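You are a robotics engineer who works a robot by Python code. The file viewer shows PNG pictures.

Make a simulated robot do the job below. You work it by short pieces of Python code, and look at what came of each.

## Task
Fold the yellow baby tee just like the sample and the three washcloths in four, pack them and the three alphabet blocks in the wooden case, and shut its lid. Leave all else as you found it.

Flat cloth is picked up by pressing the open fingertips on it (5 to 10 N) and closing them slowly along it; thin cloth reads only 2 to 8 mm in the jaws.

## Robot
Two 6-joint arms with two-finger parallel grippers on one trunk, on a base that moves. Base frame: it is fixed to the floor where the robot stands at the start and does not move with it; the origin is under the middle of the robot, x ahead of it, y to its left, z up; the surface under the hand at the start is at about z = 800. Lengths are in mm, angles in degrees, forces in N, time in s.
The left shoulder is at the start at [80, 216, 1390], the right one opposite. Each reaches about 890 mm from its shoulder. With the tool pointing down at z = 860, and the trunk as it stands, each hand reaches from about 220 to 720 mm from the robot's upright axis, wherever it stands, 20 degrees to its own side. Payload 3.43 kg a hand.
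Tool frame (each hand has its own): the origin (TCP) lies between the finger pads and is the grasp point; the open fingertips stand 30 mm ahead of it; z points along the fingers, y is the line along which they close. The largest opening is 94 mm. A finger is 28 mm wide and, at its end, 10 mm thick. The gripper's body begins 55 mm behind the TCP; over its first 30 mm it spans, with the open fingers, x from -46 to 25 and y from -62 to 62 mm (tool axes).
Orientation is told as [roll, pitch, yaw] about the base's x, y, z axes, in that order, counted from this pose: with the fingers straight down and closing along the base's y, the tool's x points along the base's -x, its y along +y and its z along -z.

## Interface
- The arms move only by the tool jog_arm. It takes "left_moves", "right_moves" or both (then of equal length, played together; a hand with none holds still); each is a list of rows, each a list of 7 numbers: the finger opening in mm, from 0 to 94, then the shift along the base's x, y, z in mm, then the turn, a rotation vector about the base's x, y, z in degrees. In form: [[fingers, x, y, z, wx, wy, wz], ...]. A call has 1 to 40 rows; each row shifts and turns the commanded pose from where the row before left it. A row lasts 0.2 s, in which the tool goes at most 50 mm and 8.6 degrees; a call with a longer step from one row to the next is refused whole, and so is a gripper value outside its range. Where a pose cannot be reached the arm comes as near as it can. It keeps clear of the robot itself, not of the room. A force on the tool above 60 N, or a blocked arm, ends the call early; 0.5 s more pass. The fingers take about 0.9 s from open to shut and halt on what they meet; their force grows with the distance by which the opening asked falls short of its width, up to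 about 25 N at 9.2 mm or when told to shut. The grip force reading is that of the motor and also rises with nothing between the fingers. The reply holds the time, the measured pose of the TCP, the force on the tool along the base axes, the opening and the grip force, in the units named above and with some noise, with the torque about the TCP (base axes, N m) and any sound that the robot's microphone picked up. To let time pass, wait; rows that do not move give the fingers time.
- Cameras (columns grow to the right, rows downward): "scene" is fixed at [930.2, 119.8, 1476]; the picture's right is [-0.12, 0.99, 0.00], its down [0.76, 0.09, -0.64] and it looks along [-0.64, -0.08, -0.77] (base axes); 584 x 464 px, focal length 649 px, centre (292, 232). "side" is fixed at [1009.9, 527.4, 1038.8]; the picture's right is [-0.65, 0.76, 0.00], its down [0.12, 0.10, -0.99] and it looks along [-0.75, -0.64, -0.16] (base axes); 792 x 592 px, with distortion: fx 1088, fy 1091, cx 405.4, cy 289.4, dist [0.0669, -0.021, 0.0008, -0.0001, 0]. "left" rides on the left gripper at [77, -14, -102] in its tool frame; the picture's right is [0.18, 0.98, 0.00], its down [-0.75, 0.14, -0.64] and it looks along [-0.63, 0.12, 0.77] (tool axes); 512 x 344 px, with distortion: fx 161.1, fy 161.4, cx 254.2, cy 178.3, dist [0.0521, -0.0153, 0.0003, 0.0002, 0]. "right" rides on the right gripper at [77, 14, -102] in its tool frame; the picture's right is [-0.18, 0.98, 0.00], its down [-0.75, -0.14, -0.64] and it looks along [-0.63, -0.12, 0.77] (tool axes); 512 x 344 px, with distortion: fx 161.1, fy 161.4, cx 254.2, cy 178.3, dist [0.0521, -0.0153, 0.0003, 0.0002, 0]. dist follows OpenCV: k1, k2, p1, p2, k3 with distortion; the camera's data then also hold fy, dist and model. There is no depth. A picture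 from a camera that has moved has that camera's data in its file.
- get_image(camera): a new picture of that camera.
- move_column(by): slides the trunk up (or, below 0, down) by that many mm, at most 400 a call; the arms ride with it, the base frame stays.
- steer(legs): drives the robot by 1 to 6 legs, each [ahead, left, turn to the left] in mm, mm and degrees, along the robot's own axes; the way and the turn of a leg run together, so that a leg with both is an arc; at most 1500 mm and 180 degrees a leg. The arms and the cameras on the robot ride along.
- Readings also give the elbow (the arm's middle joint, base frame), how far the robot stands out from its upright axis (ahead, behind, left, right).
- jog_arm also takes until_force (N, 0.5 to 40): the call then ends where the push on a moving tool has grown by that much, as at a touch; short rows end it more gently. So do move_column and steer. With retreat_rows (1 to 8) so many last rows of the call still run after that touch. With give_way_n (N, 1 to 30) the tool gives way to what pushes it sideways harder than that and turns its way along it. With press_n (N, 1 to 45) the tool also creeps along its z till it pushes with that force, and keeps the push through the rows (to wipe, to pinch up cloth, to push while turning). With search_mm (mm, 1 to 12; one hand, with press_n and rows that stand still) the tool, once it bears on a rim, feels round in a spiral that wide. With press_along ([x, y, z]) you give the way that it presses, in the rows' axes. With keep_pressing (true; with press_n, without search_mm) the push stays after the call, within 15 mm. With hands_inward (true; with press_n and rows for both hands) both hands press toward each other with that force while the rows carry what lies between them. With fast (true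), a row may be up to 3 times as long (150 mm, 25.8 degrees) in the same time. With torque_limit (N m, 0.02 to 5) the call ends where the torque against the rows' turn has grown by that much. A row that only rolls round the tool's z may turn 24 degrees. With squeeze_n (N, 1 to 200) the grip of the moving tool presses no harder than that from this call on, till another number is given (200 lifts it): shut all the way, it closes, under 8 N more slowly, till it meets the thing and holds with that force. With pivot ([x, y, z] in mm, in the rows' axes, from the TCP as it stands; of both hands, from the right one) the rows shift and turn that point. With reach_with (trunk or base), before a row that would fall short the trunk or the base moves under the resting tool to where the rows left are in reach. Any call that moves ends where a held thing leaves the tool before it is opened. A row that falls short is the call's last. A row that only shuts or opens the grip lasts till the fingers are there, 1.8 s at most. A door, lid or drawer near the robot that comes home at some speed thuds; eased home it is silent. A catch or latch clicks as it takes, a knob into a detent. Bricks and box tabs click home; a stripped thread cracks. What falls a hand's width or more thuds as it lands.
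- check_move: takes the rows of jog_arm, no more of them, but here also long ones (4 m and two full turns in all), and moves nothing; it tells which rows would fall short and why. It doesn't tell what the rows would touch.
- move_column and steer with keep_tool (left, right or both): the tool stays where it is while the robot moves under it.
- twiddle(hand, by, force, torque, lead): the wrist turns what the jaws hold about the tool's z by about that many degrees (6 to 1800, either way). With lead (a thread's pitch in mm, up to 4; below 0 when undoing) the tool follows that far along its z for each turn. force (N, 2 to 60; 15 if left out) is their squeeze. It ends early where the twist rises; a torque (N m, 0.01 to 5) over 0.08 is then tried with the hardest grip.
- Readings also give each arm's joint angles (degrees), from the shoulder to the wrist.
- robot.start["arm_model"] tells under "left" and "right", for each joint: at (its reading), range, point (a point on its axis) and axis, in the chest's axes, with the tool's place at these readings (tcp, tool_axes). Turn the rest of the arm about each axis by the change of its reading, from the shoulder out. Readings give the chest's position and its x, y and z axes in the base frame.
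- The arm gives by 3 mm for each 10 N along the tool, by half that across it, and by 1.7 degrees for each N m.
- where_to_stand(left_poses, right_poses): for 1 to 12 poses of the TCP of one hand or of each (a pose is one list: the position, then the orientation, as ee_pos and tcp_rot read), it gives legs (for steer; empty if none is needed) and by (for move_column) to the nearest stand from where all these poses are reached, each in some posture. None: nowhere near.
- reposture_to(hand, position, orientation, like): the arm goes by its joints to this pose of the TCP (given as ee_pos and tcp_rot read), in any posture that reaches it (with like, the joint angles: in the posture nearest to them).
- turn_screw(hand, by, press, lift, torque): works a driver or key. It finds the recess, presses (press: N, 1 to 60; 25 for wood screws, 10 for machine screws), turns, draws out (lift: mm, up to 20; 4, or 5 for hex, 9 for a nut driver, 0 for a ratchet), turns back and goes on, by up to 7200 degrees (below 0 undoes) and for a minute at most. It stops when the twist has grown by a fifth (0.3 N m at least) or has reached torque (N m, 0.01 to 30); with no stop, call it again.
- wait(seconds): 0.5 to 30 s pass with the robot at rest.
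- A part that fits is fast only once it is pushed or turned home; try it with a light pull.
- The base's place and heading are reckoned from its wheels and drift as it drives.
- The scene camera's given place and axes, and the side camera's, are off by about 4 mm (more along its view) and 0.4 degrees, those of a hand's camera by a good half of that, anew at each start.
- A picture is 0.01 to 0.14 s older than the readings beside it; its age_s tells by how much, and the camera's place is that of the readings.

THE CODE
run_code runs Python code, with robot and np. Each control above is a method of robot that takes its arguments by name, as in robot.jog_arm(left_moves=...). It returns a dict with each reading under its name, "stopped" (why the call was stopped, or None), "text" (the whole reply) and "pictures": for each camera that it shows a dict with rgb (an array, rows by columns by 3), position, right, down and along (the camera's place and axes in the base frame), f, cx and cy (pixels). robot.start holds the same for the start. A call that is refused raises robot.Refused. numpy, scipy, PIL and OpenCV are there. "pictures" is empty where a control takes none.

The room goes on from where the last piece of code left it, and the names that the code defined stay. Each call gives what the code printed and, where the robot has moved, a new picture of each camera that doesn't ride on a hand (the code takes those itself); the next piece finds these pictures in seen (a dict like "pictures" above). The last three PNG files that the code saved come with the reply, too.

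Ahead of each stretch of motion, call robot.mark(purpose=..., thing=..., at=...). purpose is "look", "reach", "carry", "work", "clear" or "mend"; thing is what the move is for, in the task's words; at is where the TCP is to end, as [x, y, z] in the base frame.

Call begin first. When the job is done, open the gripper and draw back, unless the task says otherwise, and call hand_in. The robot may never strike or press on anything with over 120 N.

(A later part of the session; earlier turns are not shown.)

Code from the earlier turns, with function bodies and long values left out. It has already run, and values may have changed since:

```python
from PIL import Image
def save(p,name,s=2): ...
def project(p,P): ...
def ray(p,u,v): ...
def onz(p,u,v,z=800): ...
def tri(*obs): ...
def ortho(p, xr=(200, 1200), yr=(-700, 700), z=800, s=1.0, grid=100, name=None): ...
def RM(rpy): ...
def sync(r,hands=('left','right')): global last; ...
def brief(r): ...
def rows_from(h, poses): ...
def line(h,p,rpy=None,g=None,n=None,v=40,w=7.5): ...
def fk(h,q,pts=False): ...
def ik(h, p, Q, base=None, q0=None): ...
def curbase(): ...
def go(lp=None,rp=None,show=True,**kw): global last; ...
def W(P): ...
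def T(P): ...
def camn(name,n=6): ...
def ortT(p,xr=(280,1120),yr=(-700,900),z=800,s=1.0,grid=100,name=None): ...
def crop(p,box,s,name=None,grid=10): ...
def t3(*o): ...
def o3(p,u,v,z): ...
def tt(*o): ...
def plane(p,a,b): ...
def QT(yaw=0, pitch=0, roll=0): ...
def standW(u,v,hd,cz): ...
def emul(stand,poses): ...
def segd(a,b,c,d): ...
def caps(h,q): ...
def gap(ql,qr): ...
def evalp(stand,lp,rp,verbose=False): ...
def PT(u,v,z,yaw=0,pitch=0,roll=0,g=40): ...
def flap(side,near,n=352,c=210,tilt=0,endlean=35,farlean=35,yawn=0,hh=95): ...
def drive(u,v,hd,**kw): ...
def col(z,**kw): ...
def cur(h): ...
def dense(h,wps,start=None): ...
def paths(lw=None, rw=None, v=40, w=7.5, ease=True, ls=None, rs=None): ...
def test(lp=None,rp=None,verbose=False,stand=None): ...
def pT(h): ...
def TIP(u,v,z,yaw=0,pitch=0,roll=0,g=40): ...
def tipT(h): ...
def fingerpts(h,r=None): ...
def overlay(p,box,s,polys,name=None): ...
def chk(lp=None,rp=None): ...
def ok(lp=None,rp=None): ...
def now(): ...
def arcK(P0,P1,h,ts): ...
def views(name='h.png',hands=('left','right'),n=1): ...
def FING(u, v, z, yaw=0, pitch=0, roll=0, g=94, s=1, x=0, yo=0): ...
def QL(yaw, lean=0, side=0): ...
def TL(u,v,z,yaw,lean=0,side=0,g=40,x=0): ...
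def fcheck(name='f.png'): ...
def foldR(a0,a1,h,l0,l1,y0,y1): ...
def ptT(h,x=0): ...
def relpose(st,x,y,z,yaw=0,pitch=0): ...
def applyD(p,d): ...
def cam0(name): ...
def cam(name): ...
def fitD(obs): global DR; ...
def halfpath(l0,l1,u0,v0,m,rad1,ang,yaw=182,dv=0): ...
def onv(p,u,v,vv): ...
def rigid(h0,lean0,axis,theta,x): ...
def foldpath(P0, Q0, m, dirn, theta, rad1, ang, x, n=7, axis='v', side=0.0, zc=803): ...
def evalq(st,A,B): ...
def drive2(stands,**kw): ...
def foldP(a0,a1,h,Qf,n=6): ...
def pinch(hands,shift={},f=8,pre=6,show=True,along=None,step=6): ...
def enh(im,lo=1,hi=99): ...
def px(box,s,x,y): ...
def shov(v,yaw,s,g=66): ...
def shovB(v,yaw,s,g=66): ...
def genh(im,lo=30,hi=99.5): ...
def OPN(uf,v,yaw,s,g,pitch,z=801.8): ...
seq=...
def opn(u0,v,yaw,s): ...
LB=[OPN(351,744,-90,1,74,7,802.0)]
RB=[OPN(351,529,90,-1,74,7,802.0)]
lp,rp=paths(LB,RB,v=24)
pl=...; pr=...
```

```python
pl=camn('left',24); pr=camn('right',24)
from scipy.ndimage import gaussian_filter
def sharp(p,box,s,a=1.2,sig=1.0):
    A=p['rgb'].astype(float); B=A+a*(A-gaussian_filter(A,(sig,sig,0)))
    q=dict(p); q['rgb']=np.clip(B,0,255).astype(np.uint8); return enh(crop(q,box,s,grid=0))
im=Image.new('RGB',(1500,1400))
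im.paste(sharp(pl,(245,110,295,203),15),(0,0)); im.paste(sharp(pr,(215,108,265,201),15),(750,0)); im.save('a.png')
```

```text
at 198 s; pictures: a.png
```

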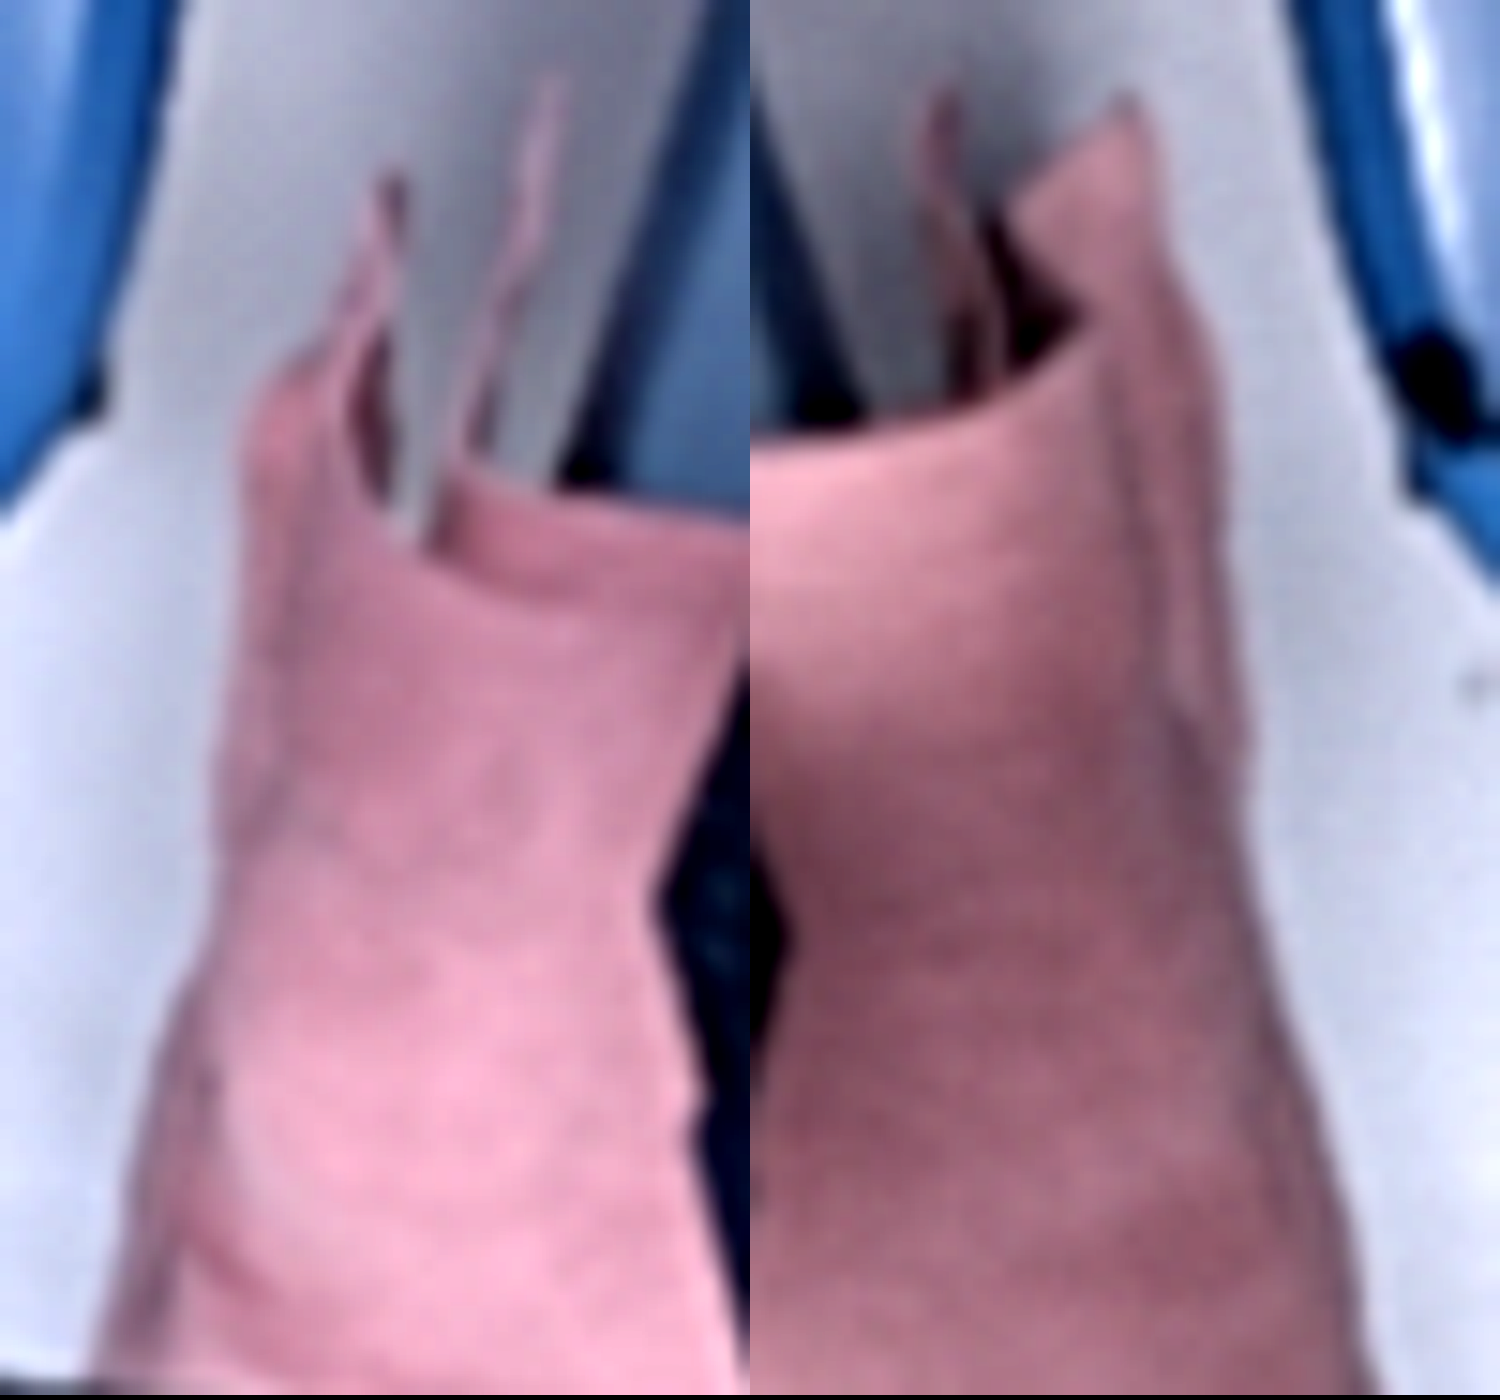

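```python
for nm,(x,y) in [('bottom corner',(940,95)),('tip',(1130,100)),('inner corner',(1005,215)),('turn',(1095,325)),('turn0',(960,410)),('b2',(995,330))]:
    q=px((215,108),15,x-750,y); print('R',nm,[np.round(onv(pr,*q,v)) for v in(505,513,521)])
for nm,(x,y) in [('bottom corner',(550,80)),('tip',(390,180)),('cross',(380,280)),('turn',(335,400)),('turn0',(420,550)),('b2',(460,460)),('inner',(390,480))]:
    q=px((245,110),15,x,y); print('L',nm,[np.round(onv(pl,*q,v)) for v in(747,755,763)])
```

```text
R bottom corner [array([323., 505., 762.]), array([325., 513., 735.]), array([328., 521., 707.])]
R tip [array([310., 505., 773.]), array([310., 513., 747.]), array([311., 521., 721.])]
R inner corner [array([318., 505., 789.]), array([320., 513., 765.]), array([322., 521., 742.])]
R turn [array([314., 505., 809.]), array([315., 513., 789.]), array([316., 521., 768.])]
R turn0 [array([321., 505., 816.]), array([324., 513., 797.]), array([326., 521., 778.])]
R b2 [array([319., 505., 806.]), array([321., 513., 786.]), array([324., 521., 765.])]
L bottom corner [array([332., 747., 693.]), array([329., 755., 720.]), array([327., 763., 746.])]
L tip [array([317., 747., 730.]), array([316., 755., 752.]), array([315., 763., 775.])]
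L cross [array([317., 747., 752.]), array([316., 755., 772.]), array([315., 763., 792.])]
L turn [array([315., 747., 775.]), array([314., 755., 793.]), array([313., 763., 811.])]
L turn0 [array([322., 747., 795.]), array([320., 755., 811.]), array([319., 763., 827.])]
L b2 [array([324., 747., 781.]), array([323., 755., 798.]), array([321., 763., 815.])]
L inner [array([320., 747., 786.]), array([318., 755., 803.]), array([317., 763., 819.])]
at 198 s; pictures: none, as the robot has not moved
```

```python
LB=[OPN(468,744,-90,1,74,8,802.0)]; RB=[OPN(468,529,90,-1,74,8,802.0)]
lp,rp=paths(LB,RB,v=18)
if ok(lp,rp):
    robot.mark(purpose='mend',thing='pink washcloth',at=rp[-1][0].tolist())
    go(lp,rp)
    im=Image.new('RGB',(1400,1400))
    pl=camn('left',10); pr=camn('right',10)
    im.paste(genh(crop(pl,(195,110,335,210),7,grid=0),40),(0,0))
    im.paste(genh(crop(pr,(175,110,315,210),7,grid=0),40),(0,700))
    im.crop((0,0,980,1400)).save('a.png')
```

```text
rows 8 ik err 0.0 gap 119 []
t 199.5 stopped None base [243.0, 592.4, -18.2] chest [242.1, 594.5, 1384.6]
  left [648.4, 559.9, 838.5] [-7.7, -0.2, -109.8] F [-2.3, 1.5, 6.4] w 73.5 gf 0.0 q [-19.1, 1.2, 0.0, 98.7, 2.7, -107.3, -71.5]
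  right [576.0, 358.1, 838.0] [7.8, 0.0, 70.1] F [-3.9, -0.9, 7.2] w 73.2 gf 0.0 q [-16.0, -0.6, 0.0, 100.6, 2.4, -107.5, -72.1]
at 200 s; pictures: scene, side, a.png
```

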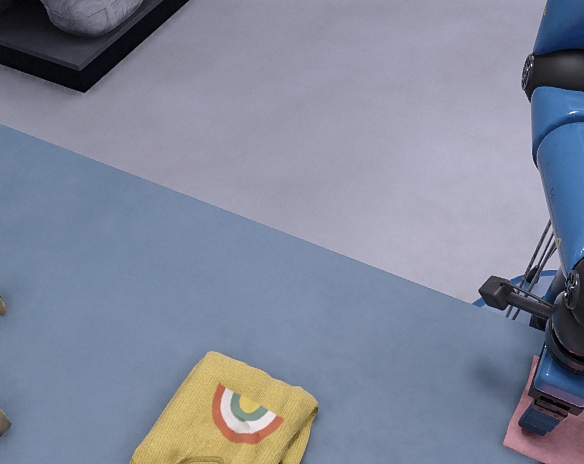

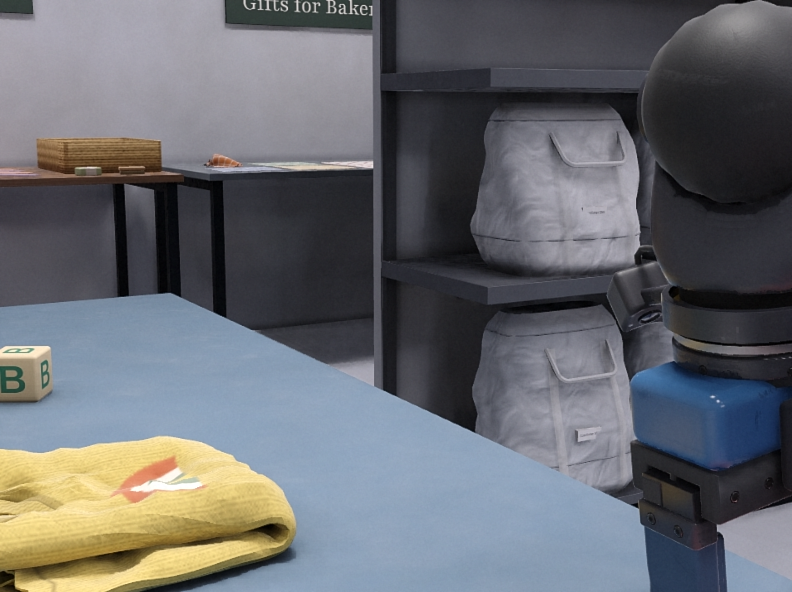

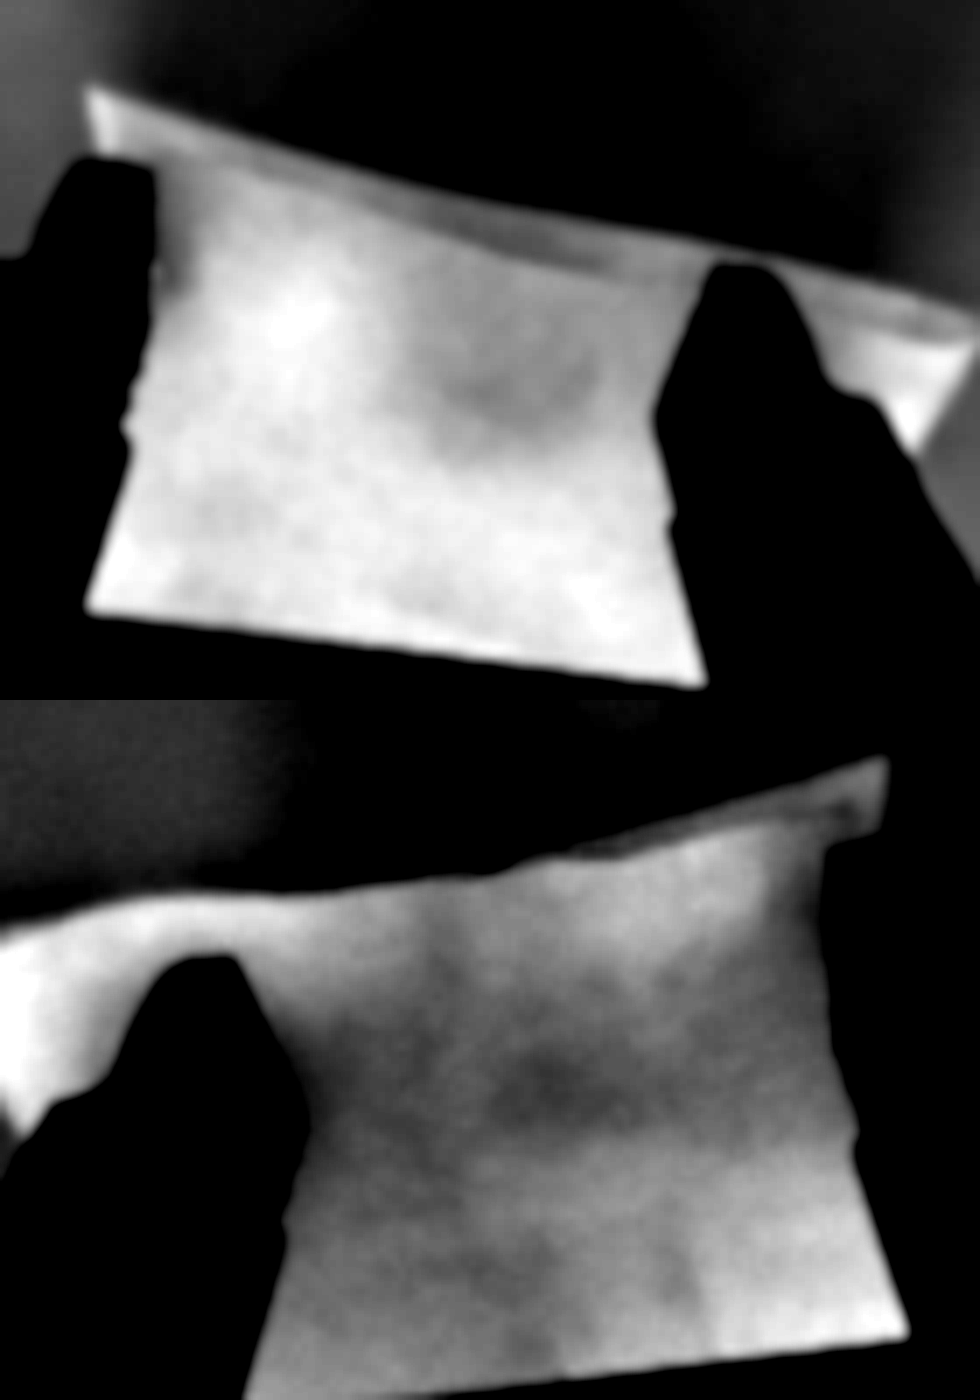

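```python
def latfold(u,v0,v1,z1,l0,l1,yaw=-90,x=-14,n=7,z0=804,hmax=None):
    # lateral fold from contact v0 to tips (v1,z1); lean l0 -> l1
    m=(v0+v1+np.sign(v1-v0)*45)/2; r0=abs(m-v0); sg=np.sign(v1-v0)
    r1=np.hypot(v1-m,z1-z0); ang=180-np.degrees(np.arctan2(z1-z0,abs(v1-m)))
    out=[]
    for t in np.linspace(0,1,n+1):
        a=np.radians(ang*t); rad=r0+(r1-r0)*min(1,t*1.3)
        out.append(TL(u,m-sg*rad*np.cos(a),z0+rad*np.sin(a),yaw,l0+(l1-l0)*t,g=0,x=x))
    return out
F=latfold(435,520,700,858,52,-42)
for st in[(31,639),(31,560),(31,520)]:
    s=standW(*st,1.3,1384.6)
    Rp=TIP(380,st[1]-400,930,60,-12,0,60)
    print(st,evalq(s,F,[Rp]*len(F)),np.round(ik('left',*F[0][:2],s,[0,20,0,80,0,-90,0])[0]))
```

```text
(31, 639) ([48, 0, 13, 12, 0, 0, 0, 0], 59, array([  1.,  -4.,   0., 101.,  42., -97., -87.])) [ -59.   49.    0.   12.  -26. -102.  -30.]
(31, 560) ([6, 13, 25, 18, 1, 0, 0, 0], 115, array([  14.,   -2.,    0.,   99.,   42., -105.,  -97.])) [ -54.   46.    0.   12.  -29. -102.  -32.]
(31, 520) ([0, 19, 25, 17, 3, 0, 0, 0], 147, array([  20.,   -0.,    0.,   97.,   41., -109., -102.])) [ -51.   32.    0.   39.  -33. -112.  -41.]
at 200 s; pictures: none, as the robot has not moved
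```

```python
def latfold(u,v0,v1,z1,l0,l1,yaw=-90,x=-14,n=7,z0=804,side=0,du=0):
    m=(v0+v1+np.sign(v1-v0)*45)/2; r0=abs(m-v0); sg=np.sign(v1-v0)
    r1=np.hypot(v1-m,z1-z0); ang=180-np.degrees(np.arctan2(z1-z0,abs(v1-m)))
    out=[]
    for t in np.linspace(0,1,n+1):
        a=np.radians(ang*t); rad=r0+(r1-r0)*min(1,t*1.3)
        out.append(TL(u+du*t,m-sg*rad*np.cos(a),z0+rad*np.sin(a),yaw,l0+(l1-l0)*t,side*np.sin(np.pi*min(1,t*1.15))**.7,g=0,x=x))
    return out
for sd in(-7,7):
  F=latfold(435,520,700,858,50,-42,side=sd)
  for st in[(31,540),(31,510),(60,510)]:
    s=standW(*st,1.3,1384.6)
    Rp=TIP(380,st[1]-400,930,60,-12,0,60)
    print(sd,st,evalq(s,F,[Rp]*len(F)),np.round(ik('left',*F[0][:2],s,[0,20,0,80,0,-90,0])[0]))
```

```text
-7 (31, 540) ([0, 22, 38, 36, 22, 0, 0, 0], 134, array([  17.,   -2.,    0.,   98.,   42., -108.,  -99.])) [ -52.   35.    0.   35.  -31. -110.  -39.]
-7 (31, 510) ([0, 26, 39, 36, 24, 6, 0, 0], 159, array([  22.,    0.,    0.,   97.,   41., -110., -103.])) [ -50.   28.    0.   47.  -33. -113.  -44.]
-7 (60, 510) ([8, 38, 47, 40, 25, 7, 0, 0], 160, array([  24.,   -4.,    0.,  101.,   41., -112., -104.])) [ -53.   25.    0.   51.  -32. -115.  -42.]
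7 (31, 540) ([0, 8, 6, 0, 0, 0, 0, 0], 134, array([  17.,   -2.,    0.,   98.,   42., -108.,  -99.])) [ -52.   35.    0.   35.  -31. -110.  -39.]
7 (31, 510) ([0, 9, 4, 0, 0, 0, 0, 0], 159, array([  22.,    0.,    0.,   97.,   41., -110., -103.])) [ -50.   28.    0.   47.  -33. -113.  -44.]
7 (60, 510) ([8, 20, 12, 0, 0, 0, 0, 0], 160, array([  24.,   -4.,    0.,  101.,   41., -112., -104.])) [ -53.   25.    0.   51.  -32. -115.  -42.]
at 200 s; pictures: none, as the robot has not moved
```

```python
LA=[OPN(468,744,-90,1,74,6,830),TL(430,690,890,-90,22,6,g=52,x=-14)]
RA=[OPN(468,529,90,-1,74,6,830),TIP(390,270,930,60,-12,0,60)]
lp,rp=paths(LA,RA,v=42)
if ok(lp,rp):
    robot.mark(purpose='reach',thing='pink washcloth',at=TL(435,520,802,-90,50,0,50,-14)[0].tolist())
    go(lp,rp,show=False); drive(22,520,1.3)
    pl=camn('left',8); ps=camn('scene',4)
    views('h.png',n=3)
    im=Image.new('RGB',(1500,600))
    for i,p in enumerate((pl,ps)):
        o=ortT(p,(320,560),(480,790),z=804,s=2.4,grid=20); im.paste(o,(750*i,0))
    im.save('c.png')
```

```text
rows 12 ik err 16.6 gap 114 [(4, 2, 0), (5, 6, 0), (6, 9, 0), (7, 12, 0), (8, 14, 0), (9, 15, 0), (10, 16, 0), (11, 17, 0)]
left hand would fall short: row 6, 8, 11 (row 6: joint 5 at its end (1 is at the shoulder); short by 8.0 mm and 2.0 degrees; the last pose is in reach with the trunk moved by 50.0 mm; with reach_with the robot looks for a place from which the rows are in reach)
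at 200 s; pictures: scene, side
```

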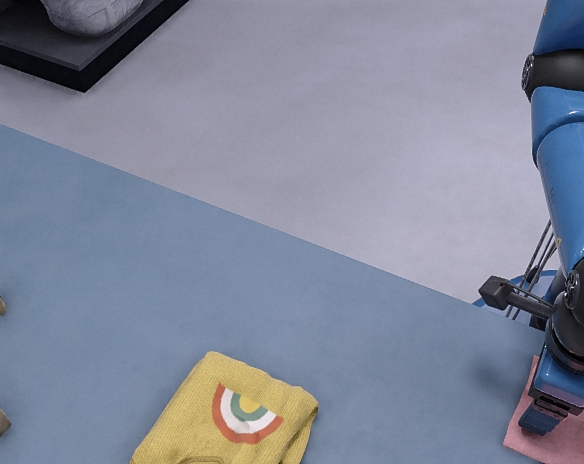

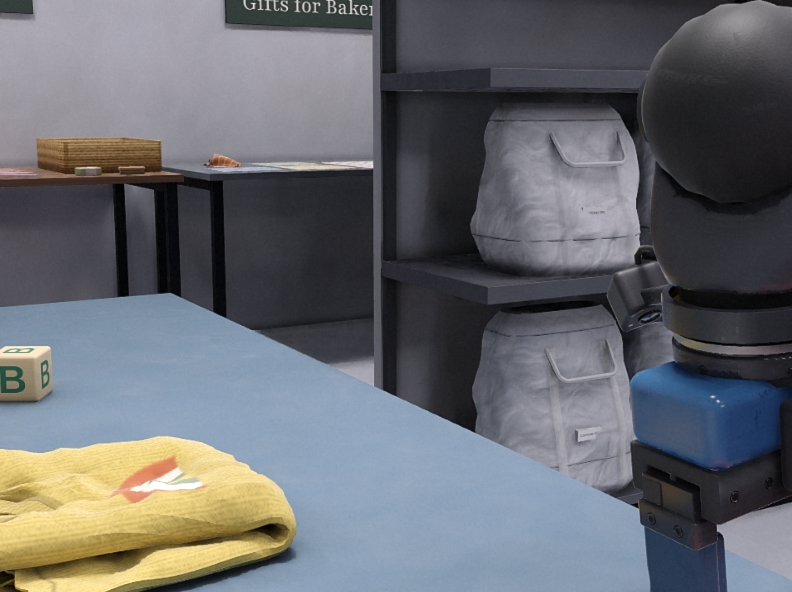

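```python
LA=[OPN(468,744,-90,1,74,4,830),TL(440,690,880,-90,20,11,g=52,x=-14)]
RA=[OPN(468,529,90,-1,74,4,830),TIP(390,270,930,60,-12,0,60)]
lp,rp=paths(LA,RA,v=42)
if ok(lp,rp):
    robot.mark(purpose='reach',thing='pink washcloth',at=TL(435,520,802,-90,50,0,50,-14)[0].tolist())
    go(lp,rp,show=False); drive(22,520,1.3)
    pl=camn('left',8); ps=camn('scene',4)
    views('h.png',n=3)
    im=Image.new('RGB',(1500,600))
    for i,p in enumerate((pl,ps)):
        o=ortT(p,(320,560),(480,790),z=804,s=2.4,grid=20); im.paste(o,(750*i,0))
    im.save('c.png')
```

```text
rows 11 ik err 0.0 gap 116 []
t 204.2 stopped None base [195.9, 482.9, -18.5] chest [193.8, 483.0, 1384.6]
  left [590.2, 398.3, 909.3] [10.6, 20.0, -109.9] F [0.5, 0.4, -0.7] w 52.2 gf 0.0 q [-40.0, 3.5, 0.0, 106.5, -24.0, -112.2, -61.9]
  right [399.8, 16.9, 954.9] [-10.0, -6.0, 40.9] F [-0.6, 1.0, 1.7] w 60.9 gf 0.1 q [35.8, -8.2, 0.0, 129.9, 7.4, -112.1, -91.4]
stand [ 23. 521.] 1.0
at 204 s; pictures: scene, side, h.png, c.png
```

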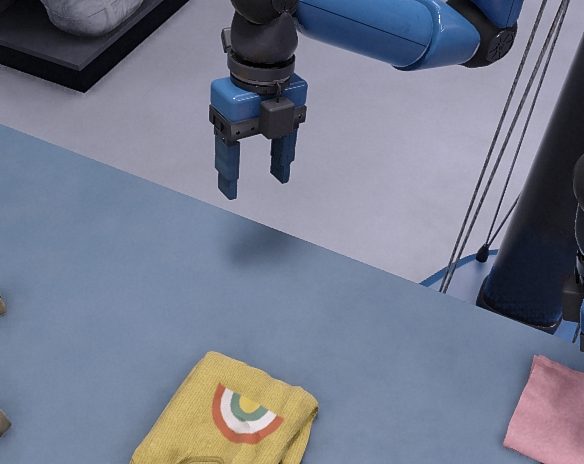

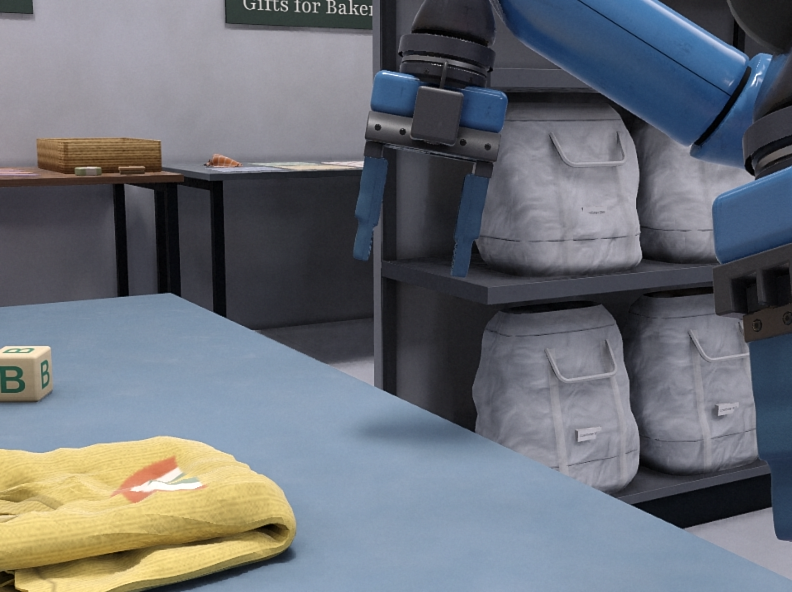

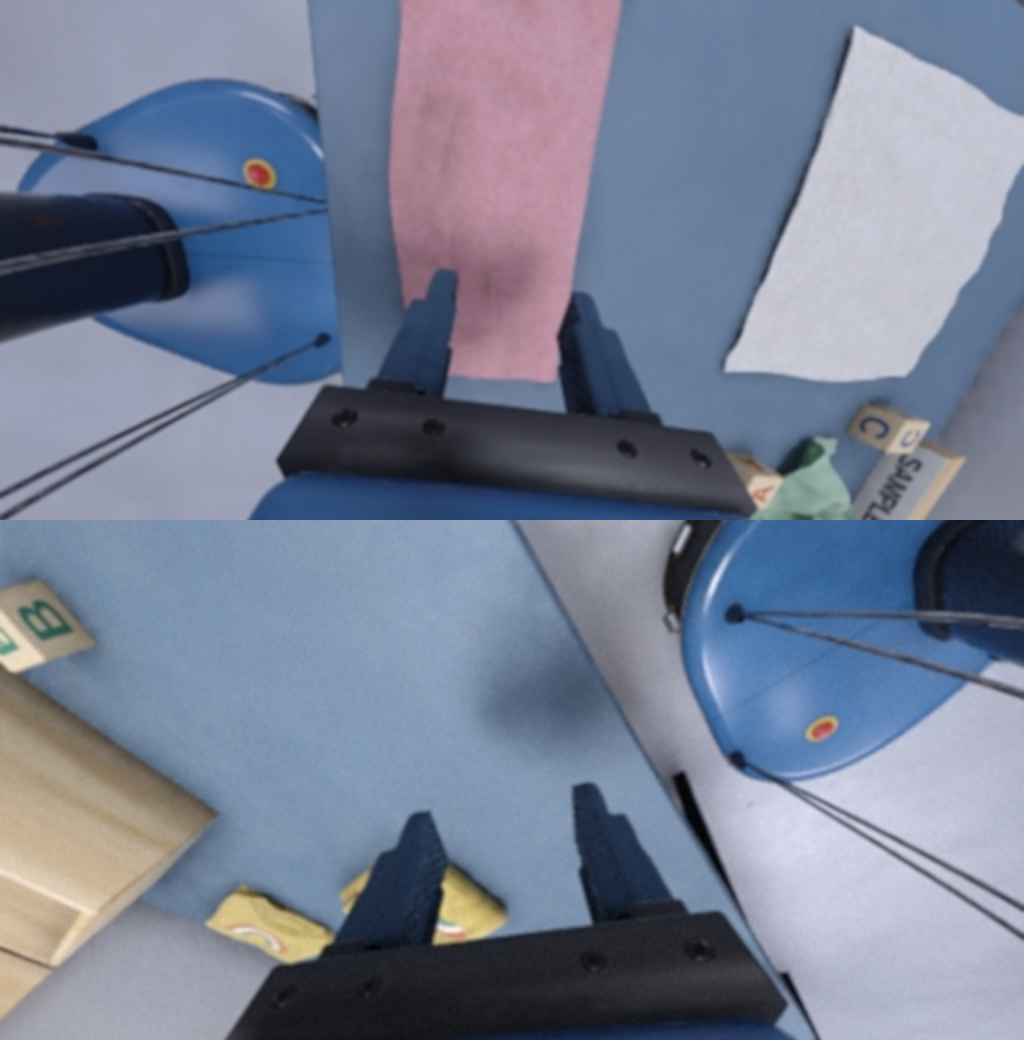

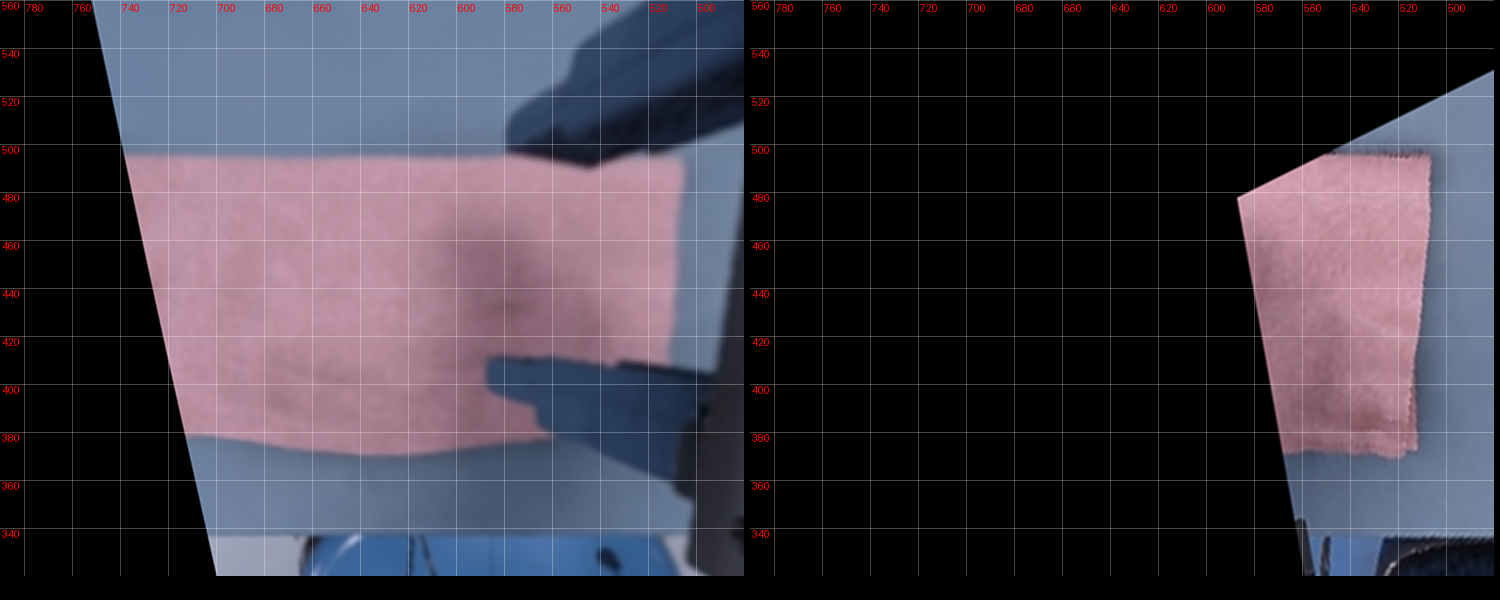

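```python
LA=[TL(434,530,835,-90,46,4,g=46,x=-14),TL(433,523,807,-90,50,0,g=46,x=-14)]
lp,_=paths(LA,None,v=30)
F=latfold(433,523,701,858,50,-42,side=10)
l2,_=paths(F[1:],None,v=30,ls=F[0])
print(ok(lp+l2,None))
```

```text
rows 20 ik err 11.6 gap 126 [(1, 7, 0), (2, 12, 0), (3, 11, 0), (7, 2, 0)]
left hand would fall short: row 2, 3 (row 2: joint 5 at its end (1 is at the shoulder); short by 8.0 mm and 3.0 degrees; another posture of the arm reaches the last pose; with reach_with the robot looks for a place from which the rows are in reach)
False
at 204 s; pictures: scene, side
```

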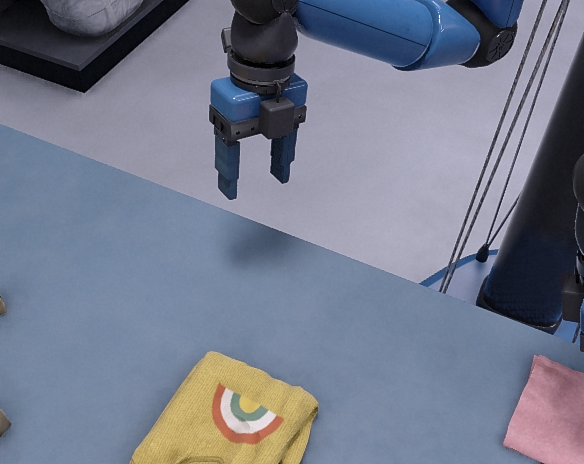

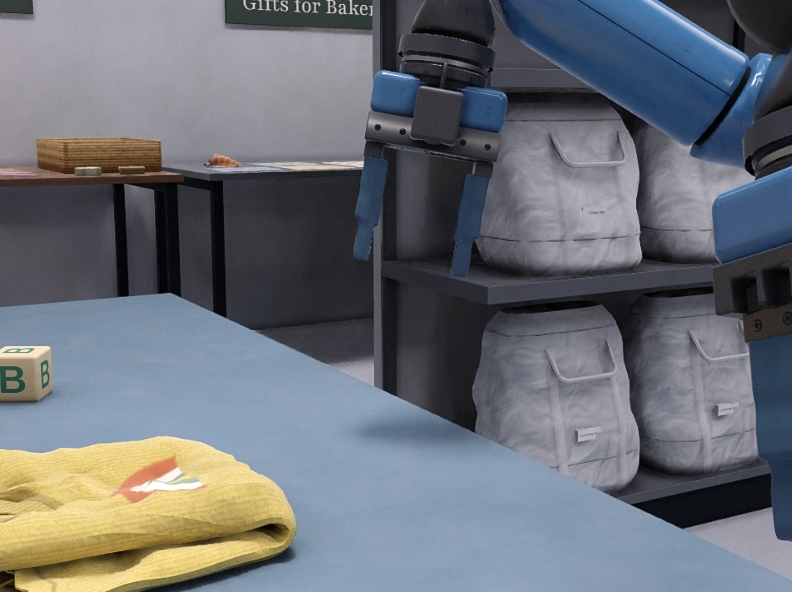

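```python
LA=[TL(434,532,832,-90,44,7,g=46,x=-14),TL(433,523,807,-90,50,0,g=46,x=-14)]
lp,_=paths(LA,None,v=30)
if ok(lp,None):
    robot.mark(purpose='reach',thing='pink washcloth',at=LA[-1][0].tolist())
    go(lp,None,show=False)
    r=pinch(['left'],f=8.5,pre=4,along=[0,0,-1]); print(ptT('left',-14))
    views('h.png',hands=('left',),n=3)
```

```text
rows 6 ik err 1.6 gap 126 []
touch 0 [('left', [432.8, 532.7, 813.3], [-0.6, 1.4, 6.3])]
t 210.7 stopped None base [196.1, 483.1, -18.5] chest [193.7, 484.1, 1384.6]
  left [577.8, 335.4, 832.5] [0.4, 50.2, -109.1] F [0.1, -0.3, 8.0] w 9.9 gf 20.7 q [-50.0, 31.1, 0.0, 41.6, -32.8, -111.3, -41.9]
  right [399.9, 17.7, 955.3] [-10.0, -6.0, 40.9] F [1.1, -0.1, -0.5] w 60.9 gf 0.0 q [35.8, -8.2, 0.0, 129.9, 7.4, -112.1, -91.4]
[432.8 523.1 802.5]
at 211 s; pictures: scene, side, h.png
```

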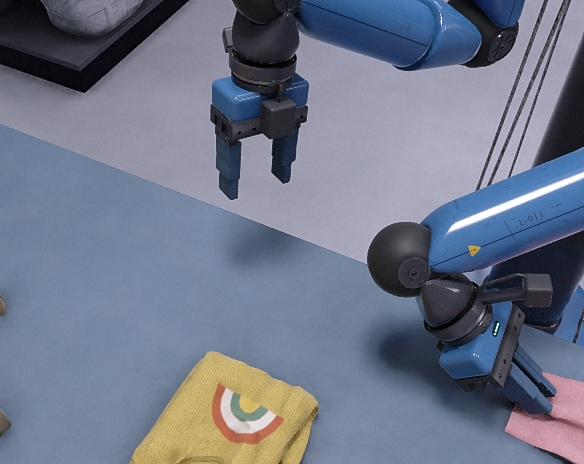

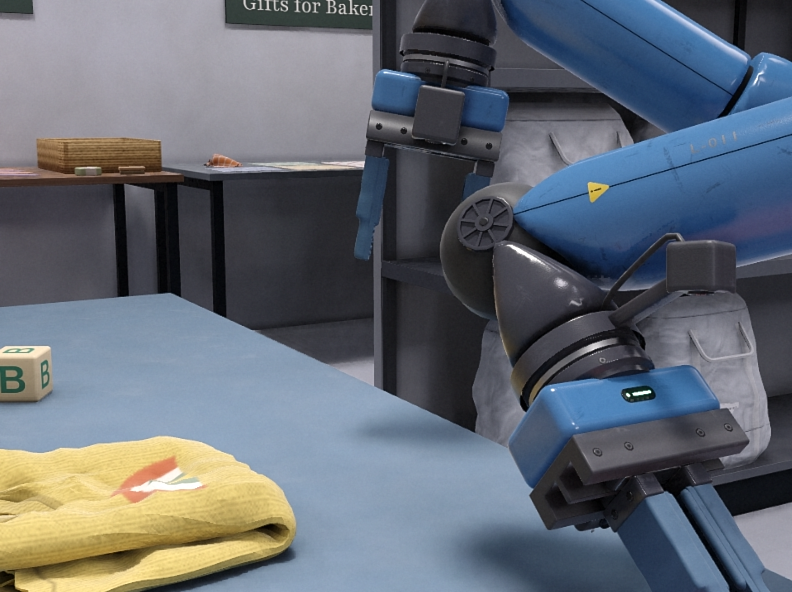

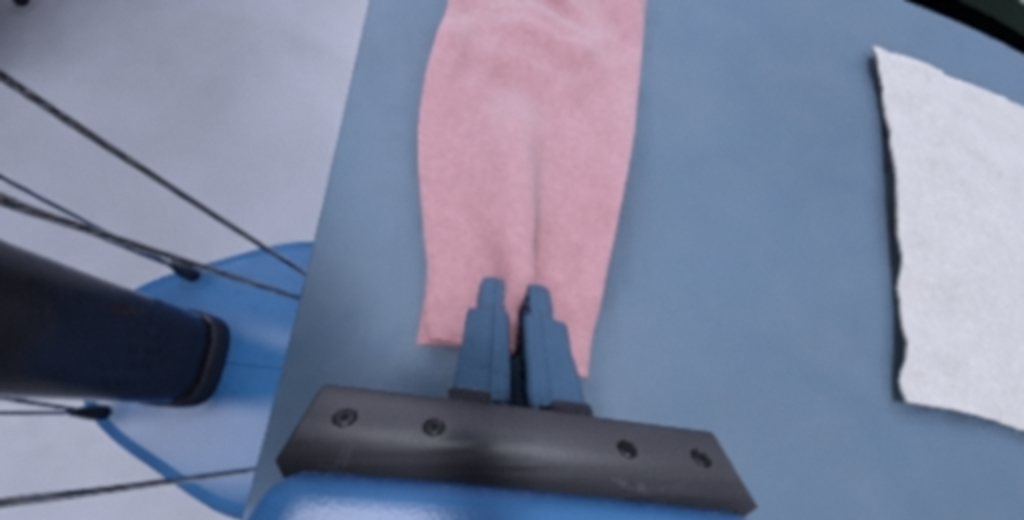

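```python
F=latfold(433,523,699,860,50,-42,side=10)
lp,_=paths(F[1:],None,v=24)
if ok(lp,None):
    robot.mark(purpose='work',thing='pink washcloth',at=F[-1][0].tolist())
    go(lp,None); print(ptT('left',-14))
    pl=camn('left',6); save(pl,'h.png')
    ortT(pl,(330,540),(560,800),z=803,s=3,grid=20,name='c.png')
```

```text
rows 14 ik err 1.5 gap 130 []
t 213.9 stopped None base [196.1, 483.2, -18.5] chest [194.4, 484.2, 1384.6]
  left [652.2, 543.7, 870.1] [0.4, -42.4, -109.9] F [0.6, -0.8, 1.4] w 9.9 gf 20.4 q [20.4, 0.4, 0.0, 96.1, 41.7, -109.0, -101.9]
  right [400.4, 17.8, 955.2] [-10.0, -6.0, 40.9] F [0.3, 0.1, 1.4] w 60.9 gf 0.0 q [35.8, -8.2, 0.0, 129.9, 7.4, -112.1, -91.4]
[433. 699. 860.]
at 214 s; pictures: scene, side, h.png, c.png
```

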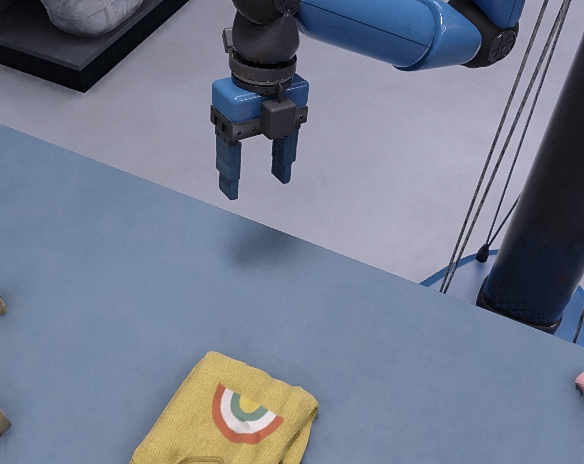

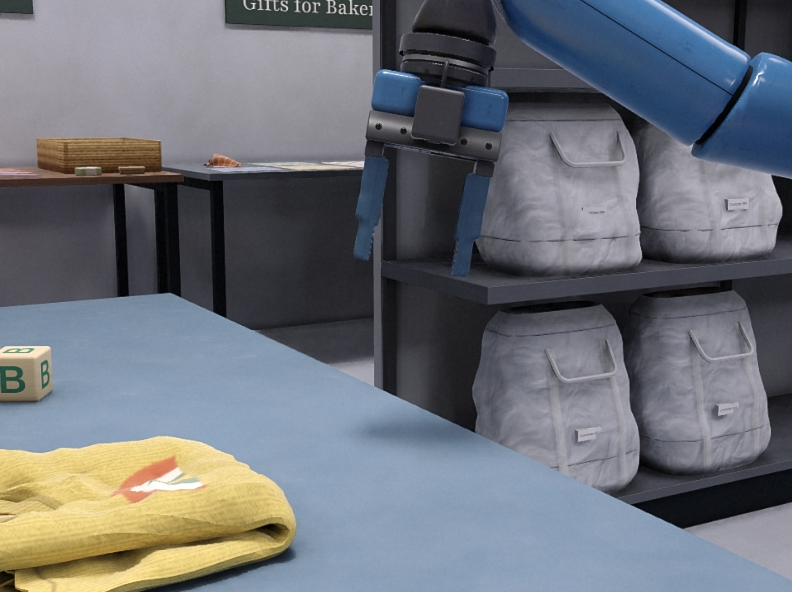

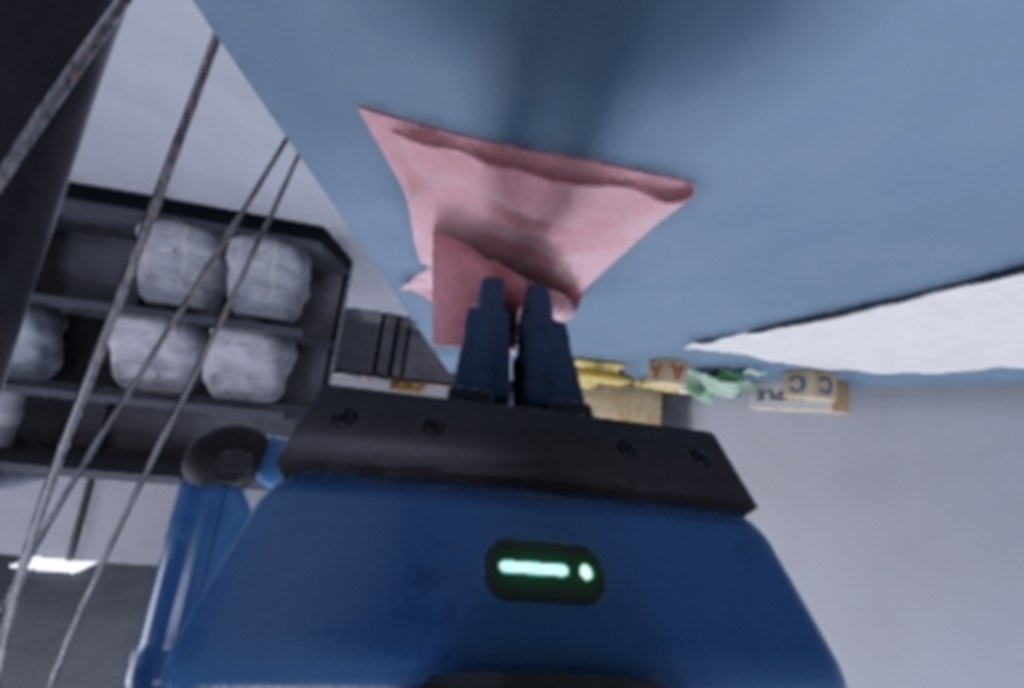

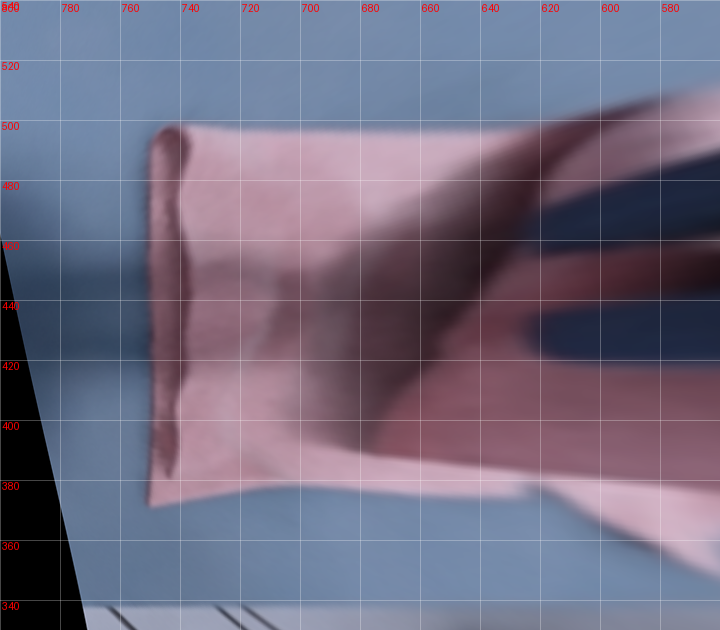

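```python
ps=camn('scene',6); pl=camn('left',12)
im=Image.new('RGB',(1600,1000))
im.paste(sharp(pl,(170,45,355,180),7),(0,0)); im.paste(enh(crop(ps,(560,360,584,410),12,grid=0)),(1300,0)); im.save('a.png')
```

```text
at 214 s; pictures: a.png
```

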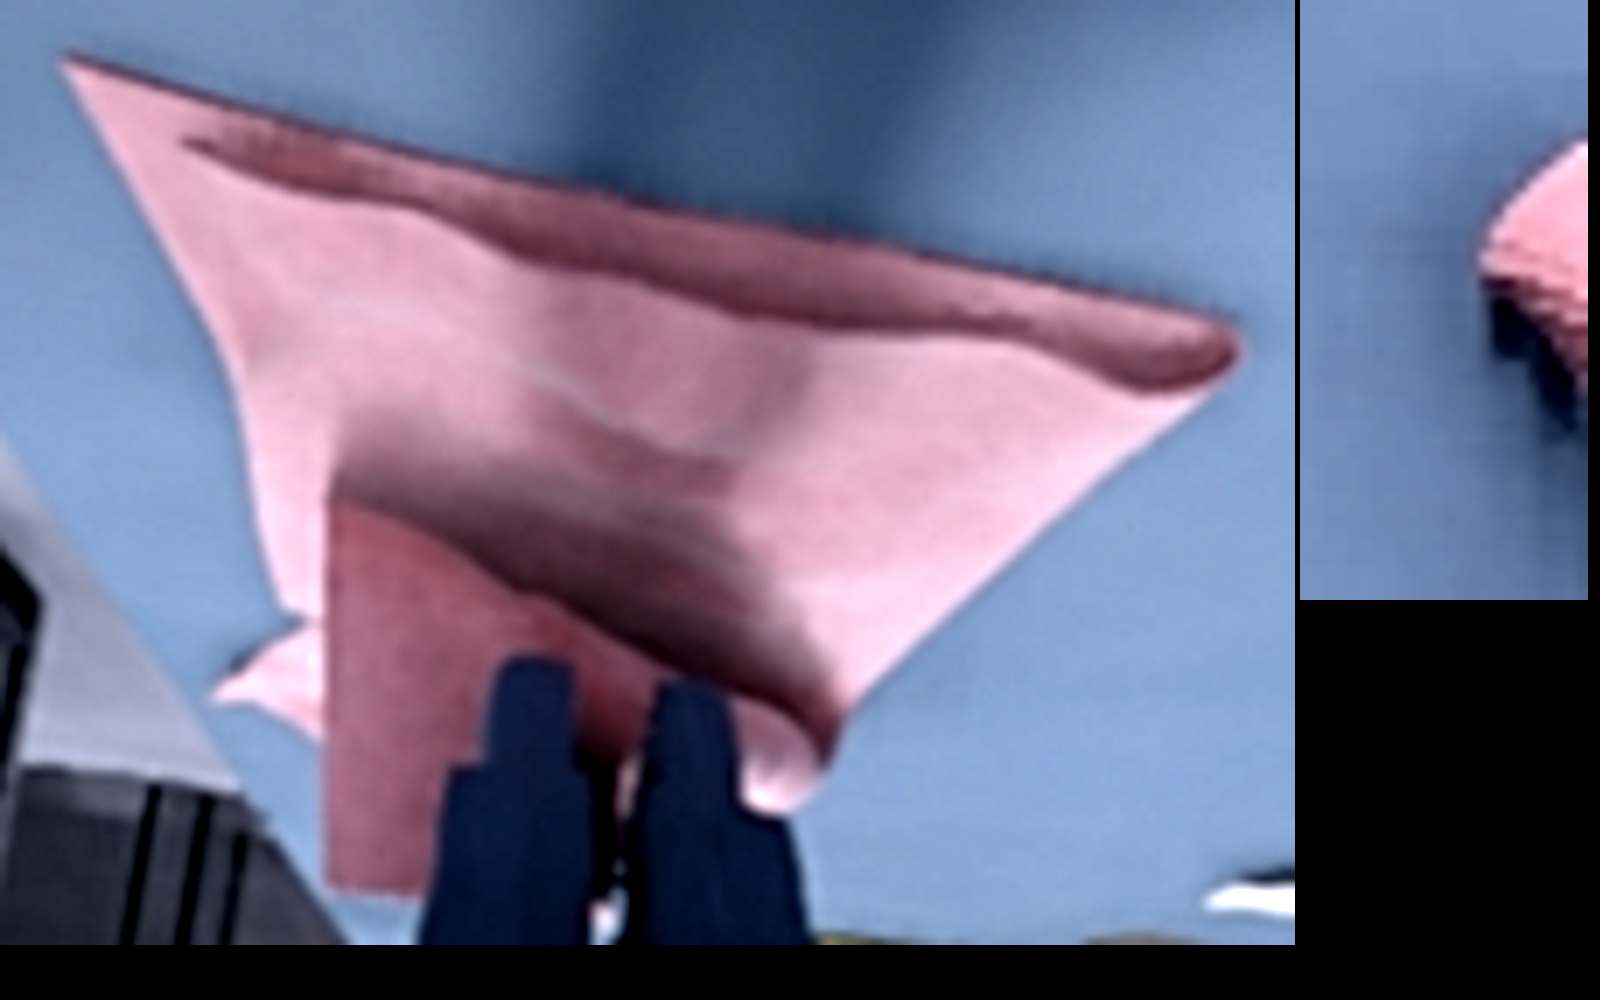

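```python
b=(170,45)
print(tt((ps,*px((560,360),12,1480-1300,265)),(pl,*px(b,7,215,697))))
for z in(802,810,820,830): print(z,np.round(T(onz(ps,*px((560,360),12,180,265),z))),np.round(T(onz(ps,*px((560,360),12,280,400),z))),np.round(T(onz(pl,*px(b,7,215,697),z))))
def onu(p,x,y,uu):
    o,d=ray(p,x,y); o=T(o);d=T(d); return np.round(o+d*(uu-o[0])/d[0])
for nm,(x,y),us in[('wing bottom',(335,495),(385,392,400)),('wing top',(328,890),(385,392,400)),('far loop',(835,740),(485,492,497)),('far top',(780,812),(470,480,490)),('nearcontact',(285,615),(372,376))]:
    print(nm,[onu(pl,*px(b,7,x,y),u) for u in us])
print(np.round(T(pl['position'])))
```

```text
(array([363., 565., 796.]), [15.9, 15.9])
802 [386. 562. 802.] [396. 573. 802.] [347. 555. 802.]
810 [391. 560. 810.] [401. 571. 810.] [354. 581. 810.]
820 [398. 558. 820.] [407. 569. 820.] [361. 614. 820.]
830 [405. 556. 830.] [414. 566. 830.] [369. 646. 830.]
wing bottom [array([385., 648., 788.]), array([392., 690., 810.]), array([400., 738., 834.])]
wing top [array([385., 567., 851.]), array([392., 625., 859.]), array([400., 692., 869.])]
far loop [array([485., 654., 821.]), array([492., 632., 813.]), array([497., 617., 808.])]
far top [array([470., 674., 843.]), array([480., 638., 833.]), array([490., 602., 822.])]
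nearcontact [array([372., 610., 798.]), array([376., 630., 806.])]
[420. 856. 894.]
at 214 s; pictures: none, as the robot has not moved
```

```python
pr=camn('right',6); save(pr,'h.png'); print(project(pr,W(np.array([430,620,820.]))))
```

```text
[351.05396029 242.84324106]
at 214 s; pictures: h.png
```

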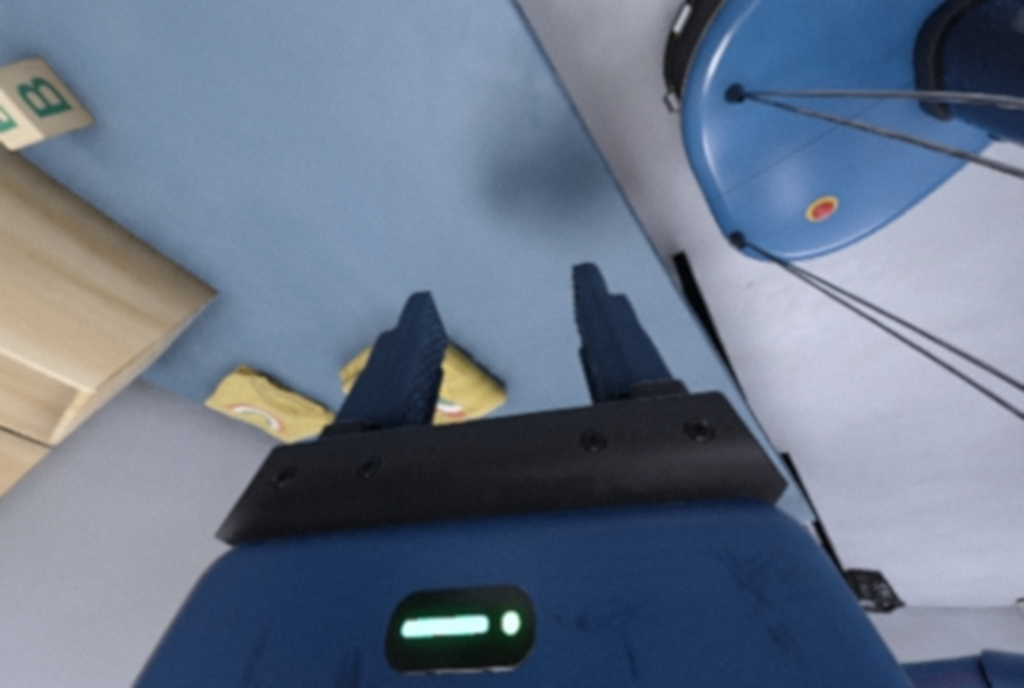

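```python
RA=[TIP(470,500,865,15,-6,12,50)]
_,rp=paths(None,RA,v=46)
if ok(None,rp):
    robot.mark(purpose='mend',thing='pink washcloth',at=RA[-1][0].tolist())
    go(None,rp,show=False)
    pr=camn('right',10); save(pr,'h.png'); ortT(pr,(320,540),(500,800),z=803,s=3,grid=20,name='c.png')
```

```text
rows 9 ik err 0.0 gap 177 []
at 216 s; pictures: scene, side, h.png, c.png
```

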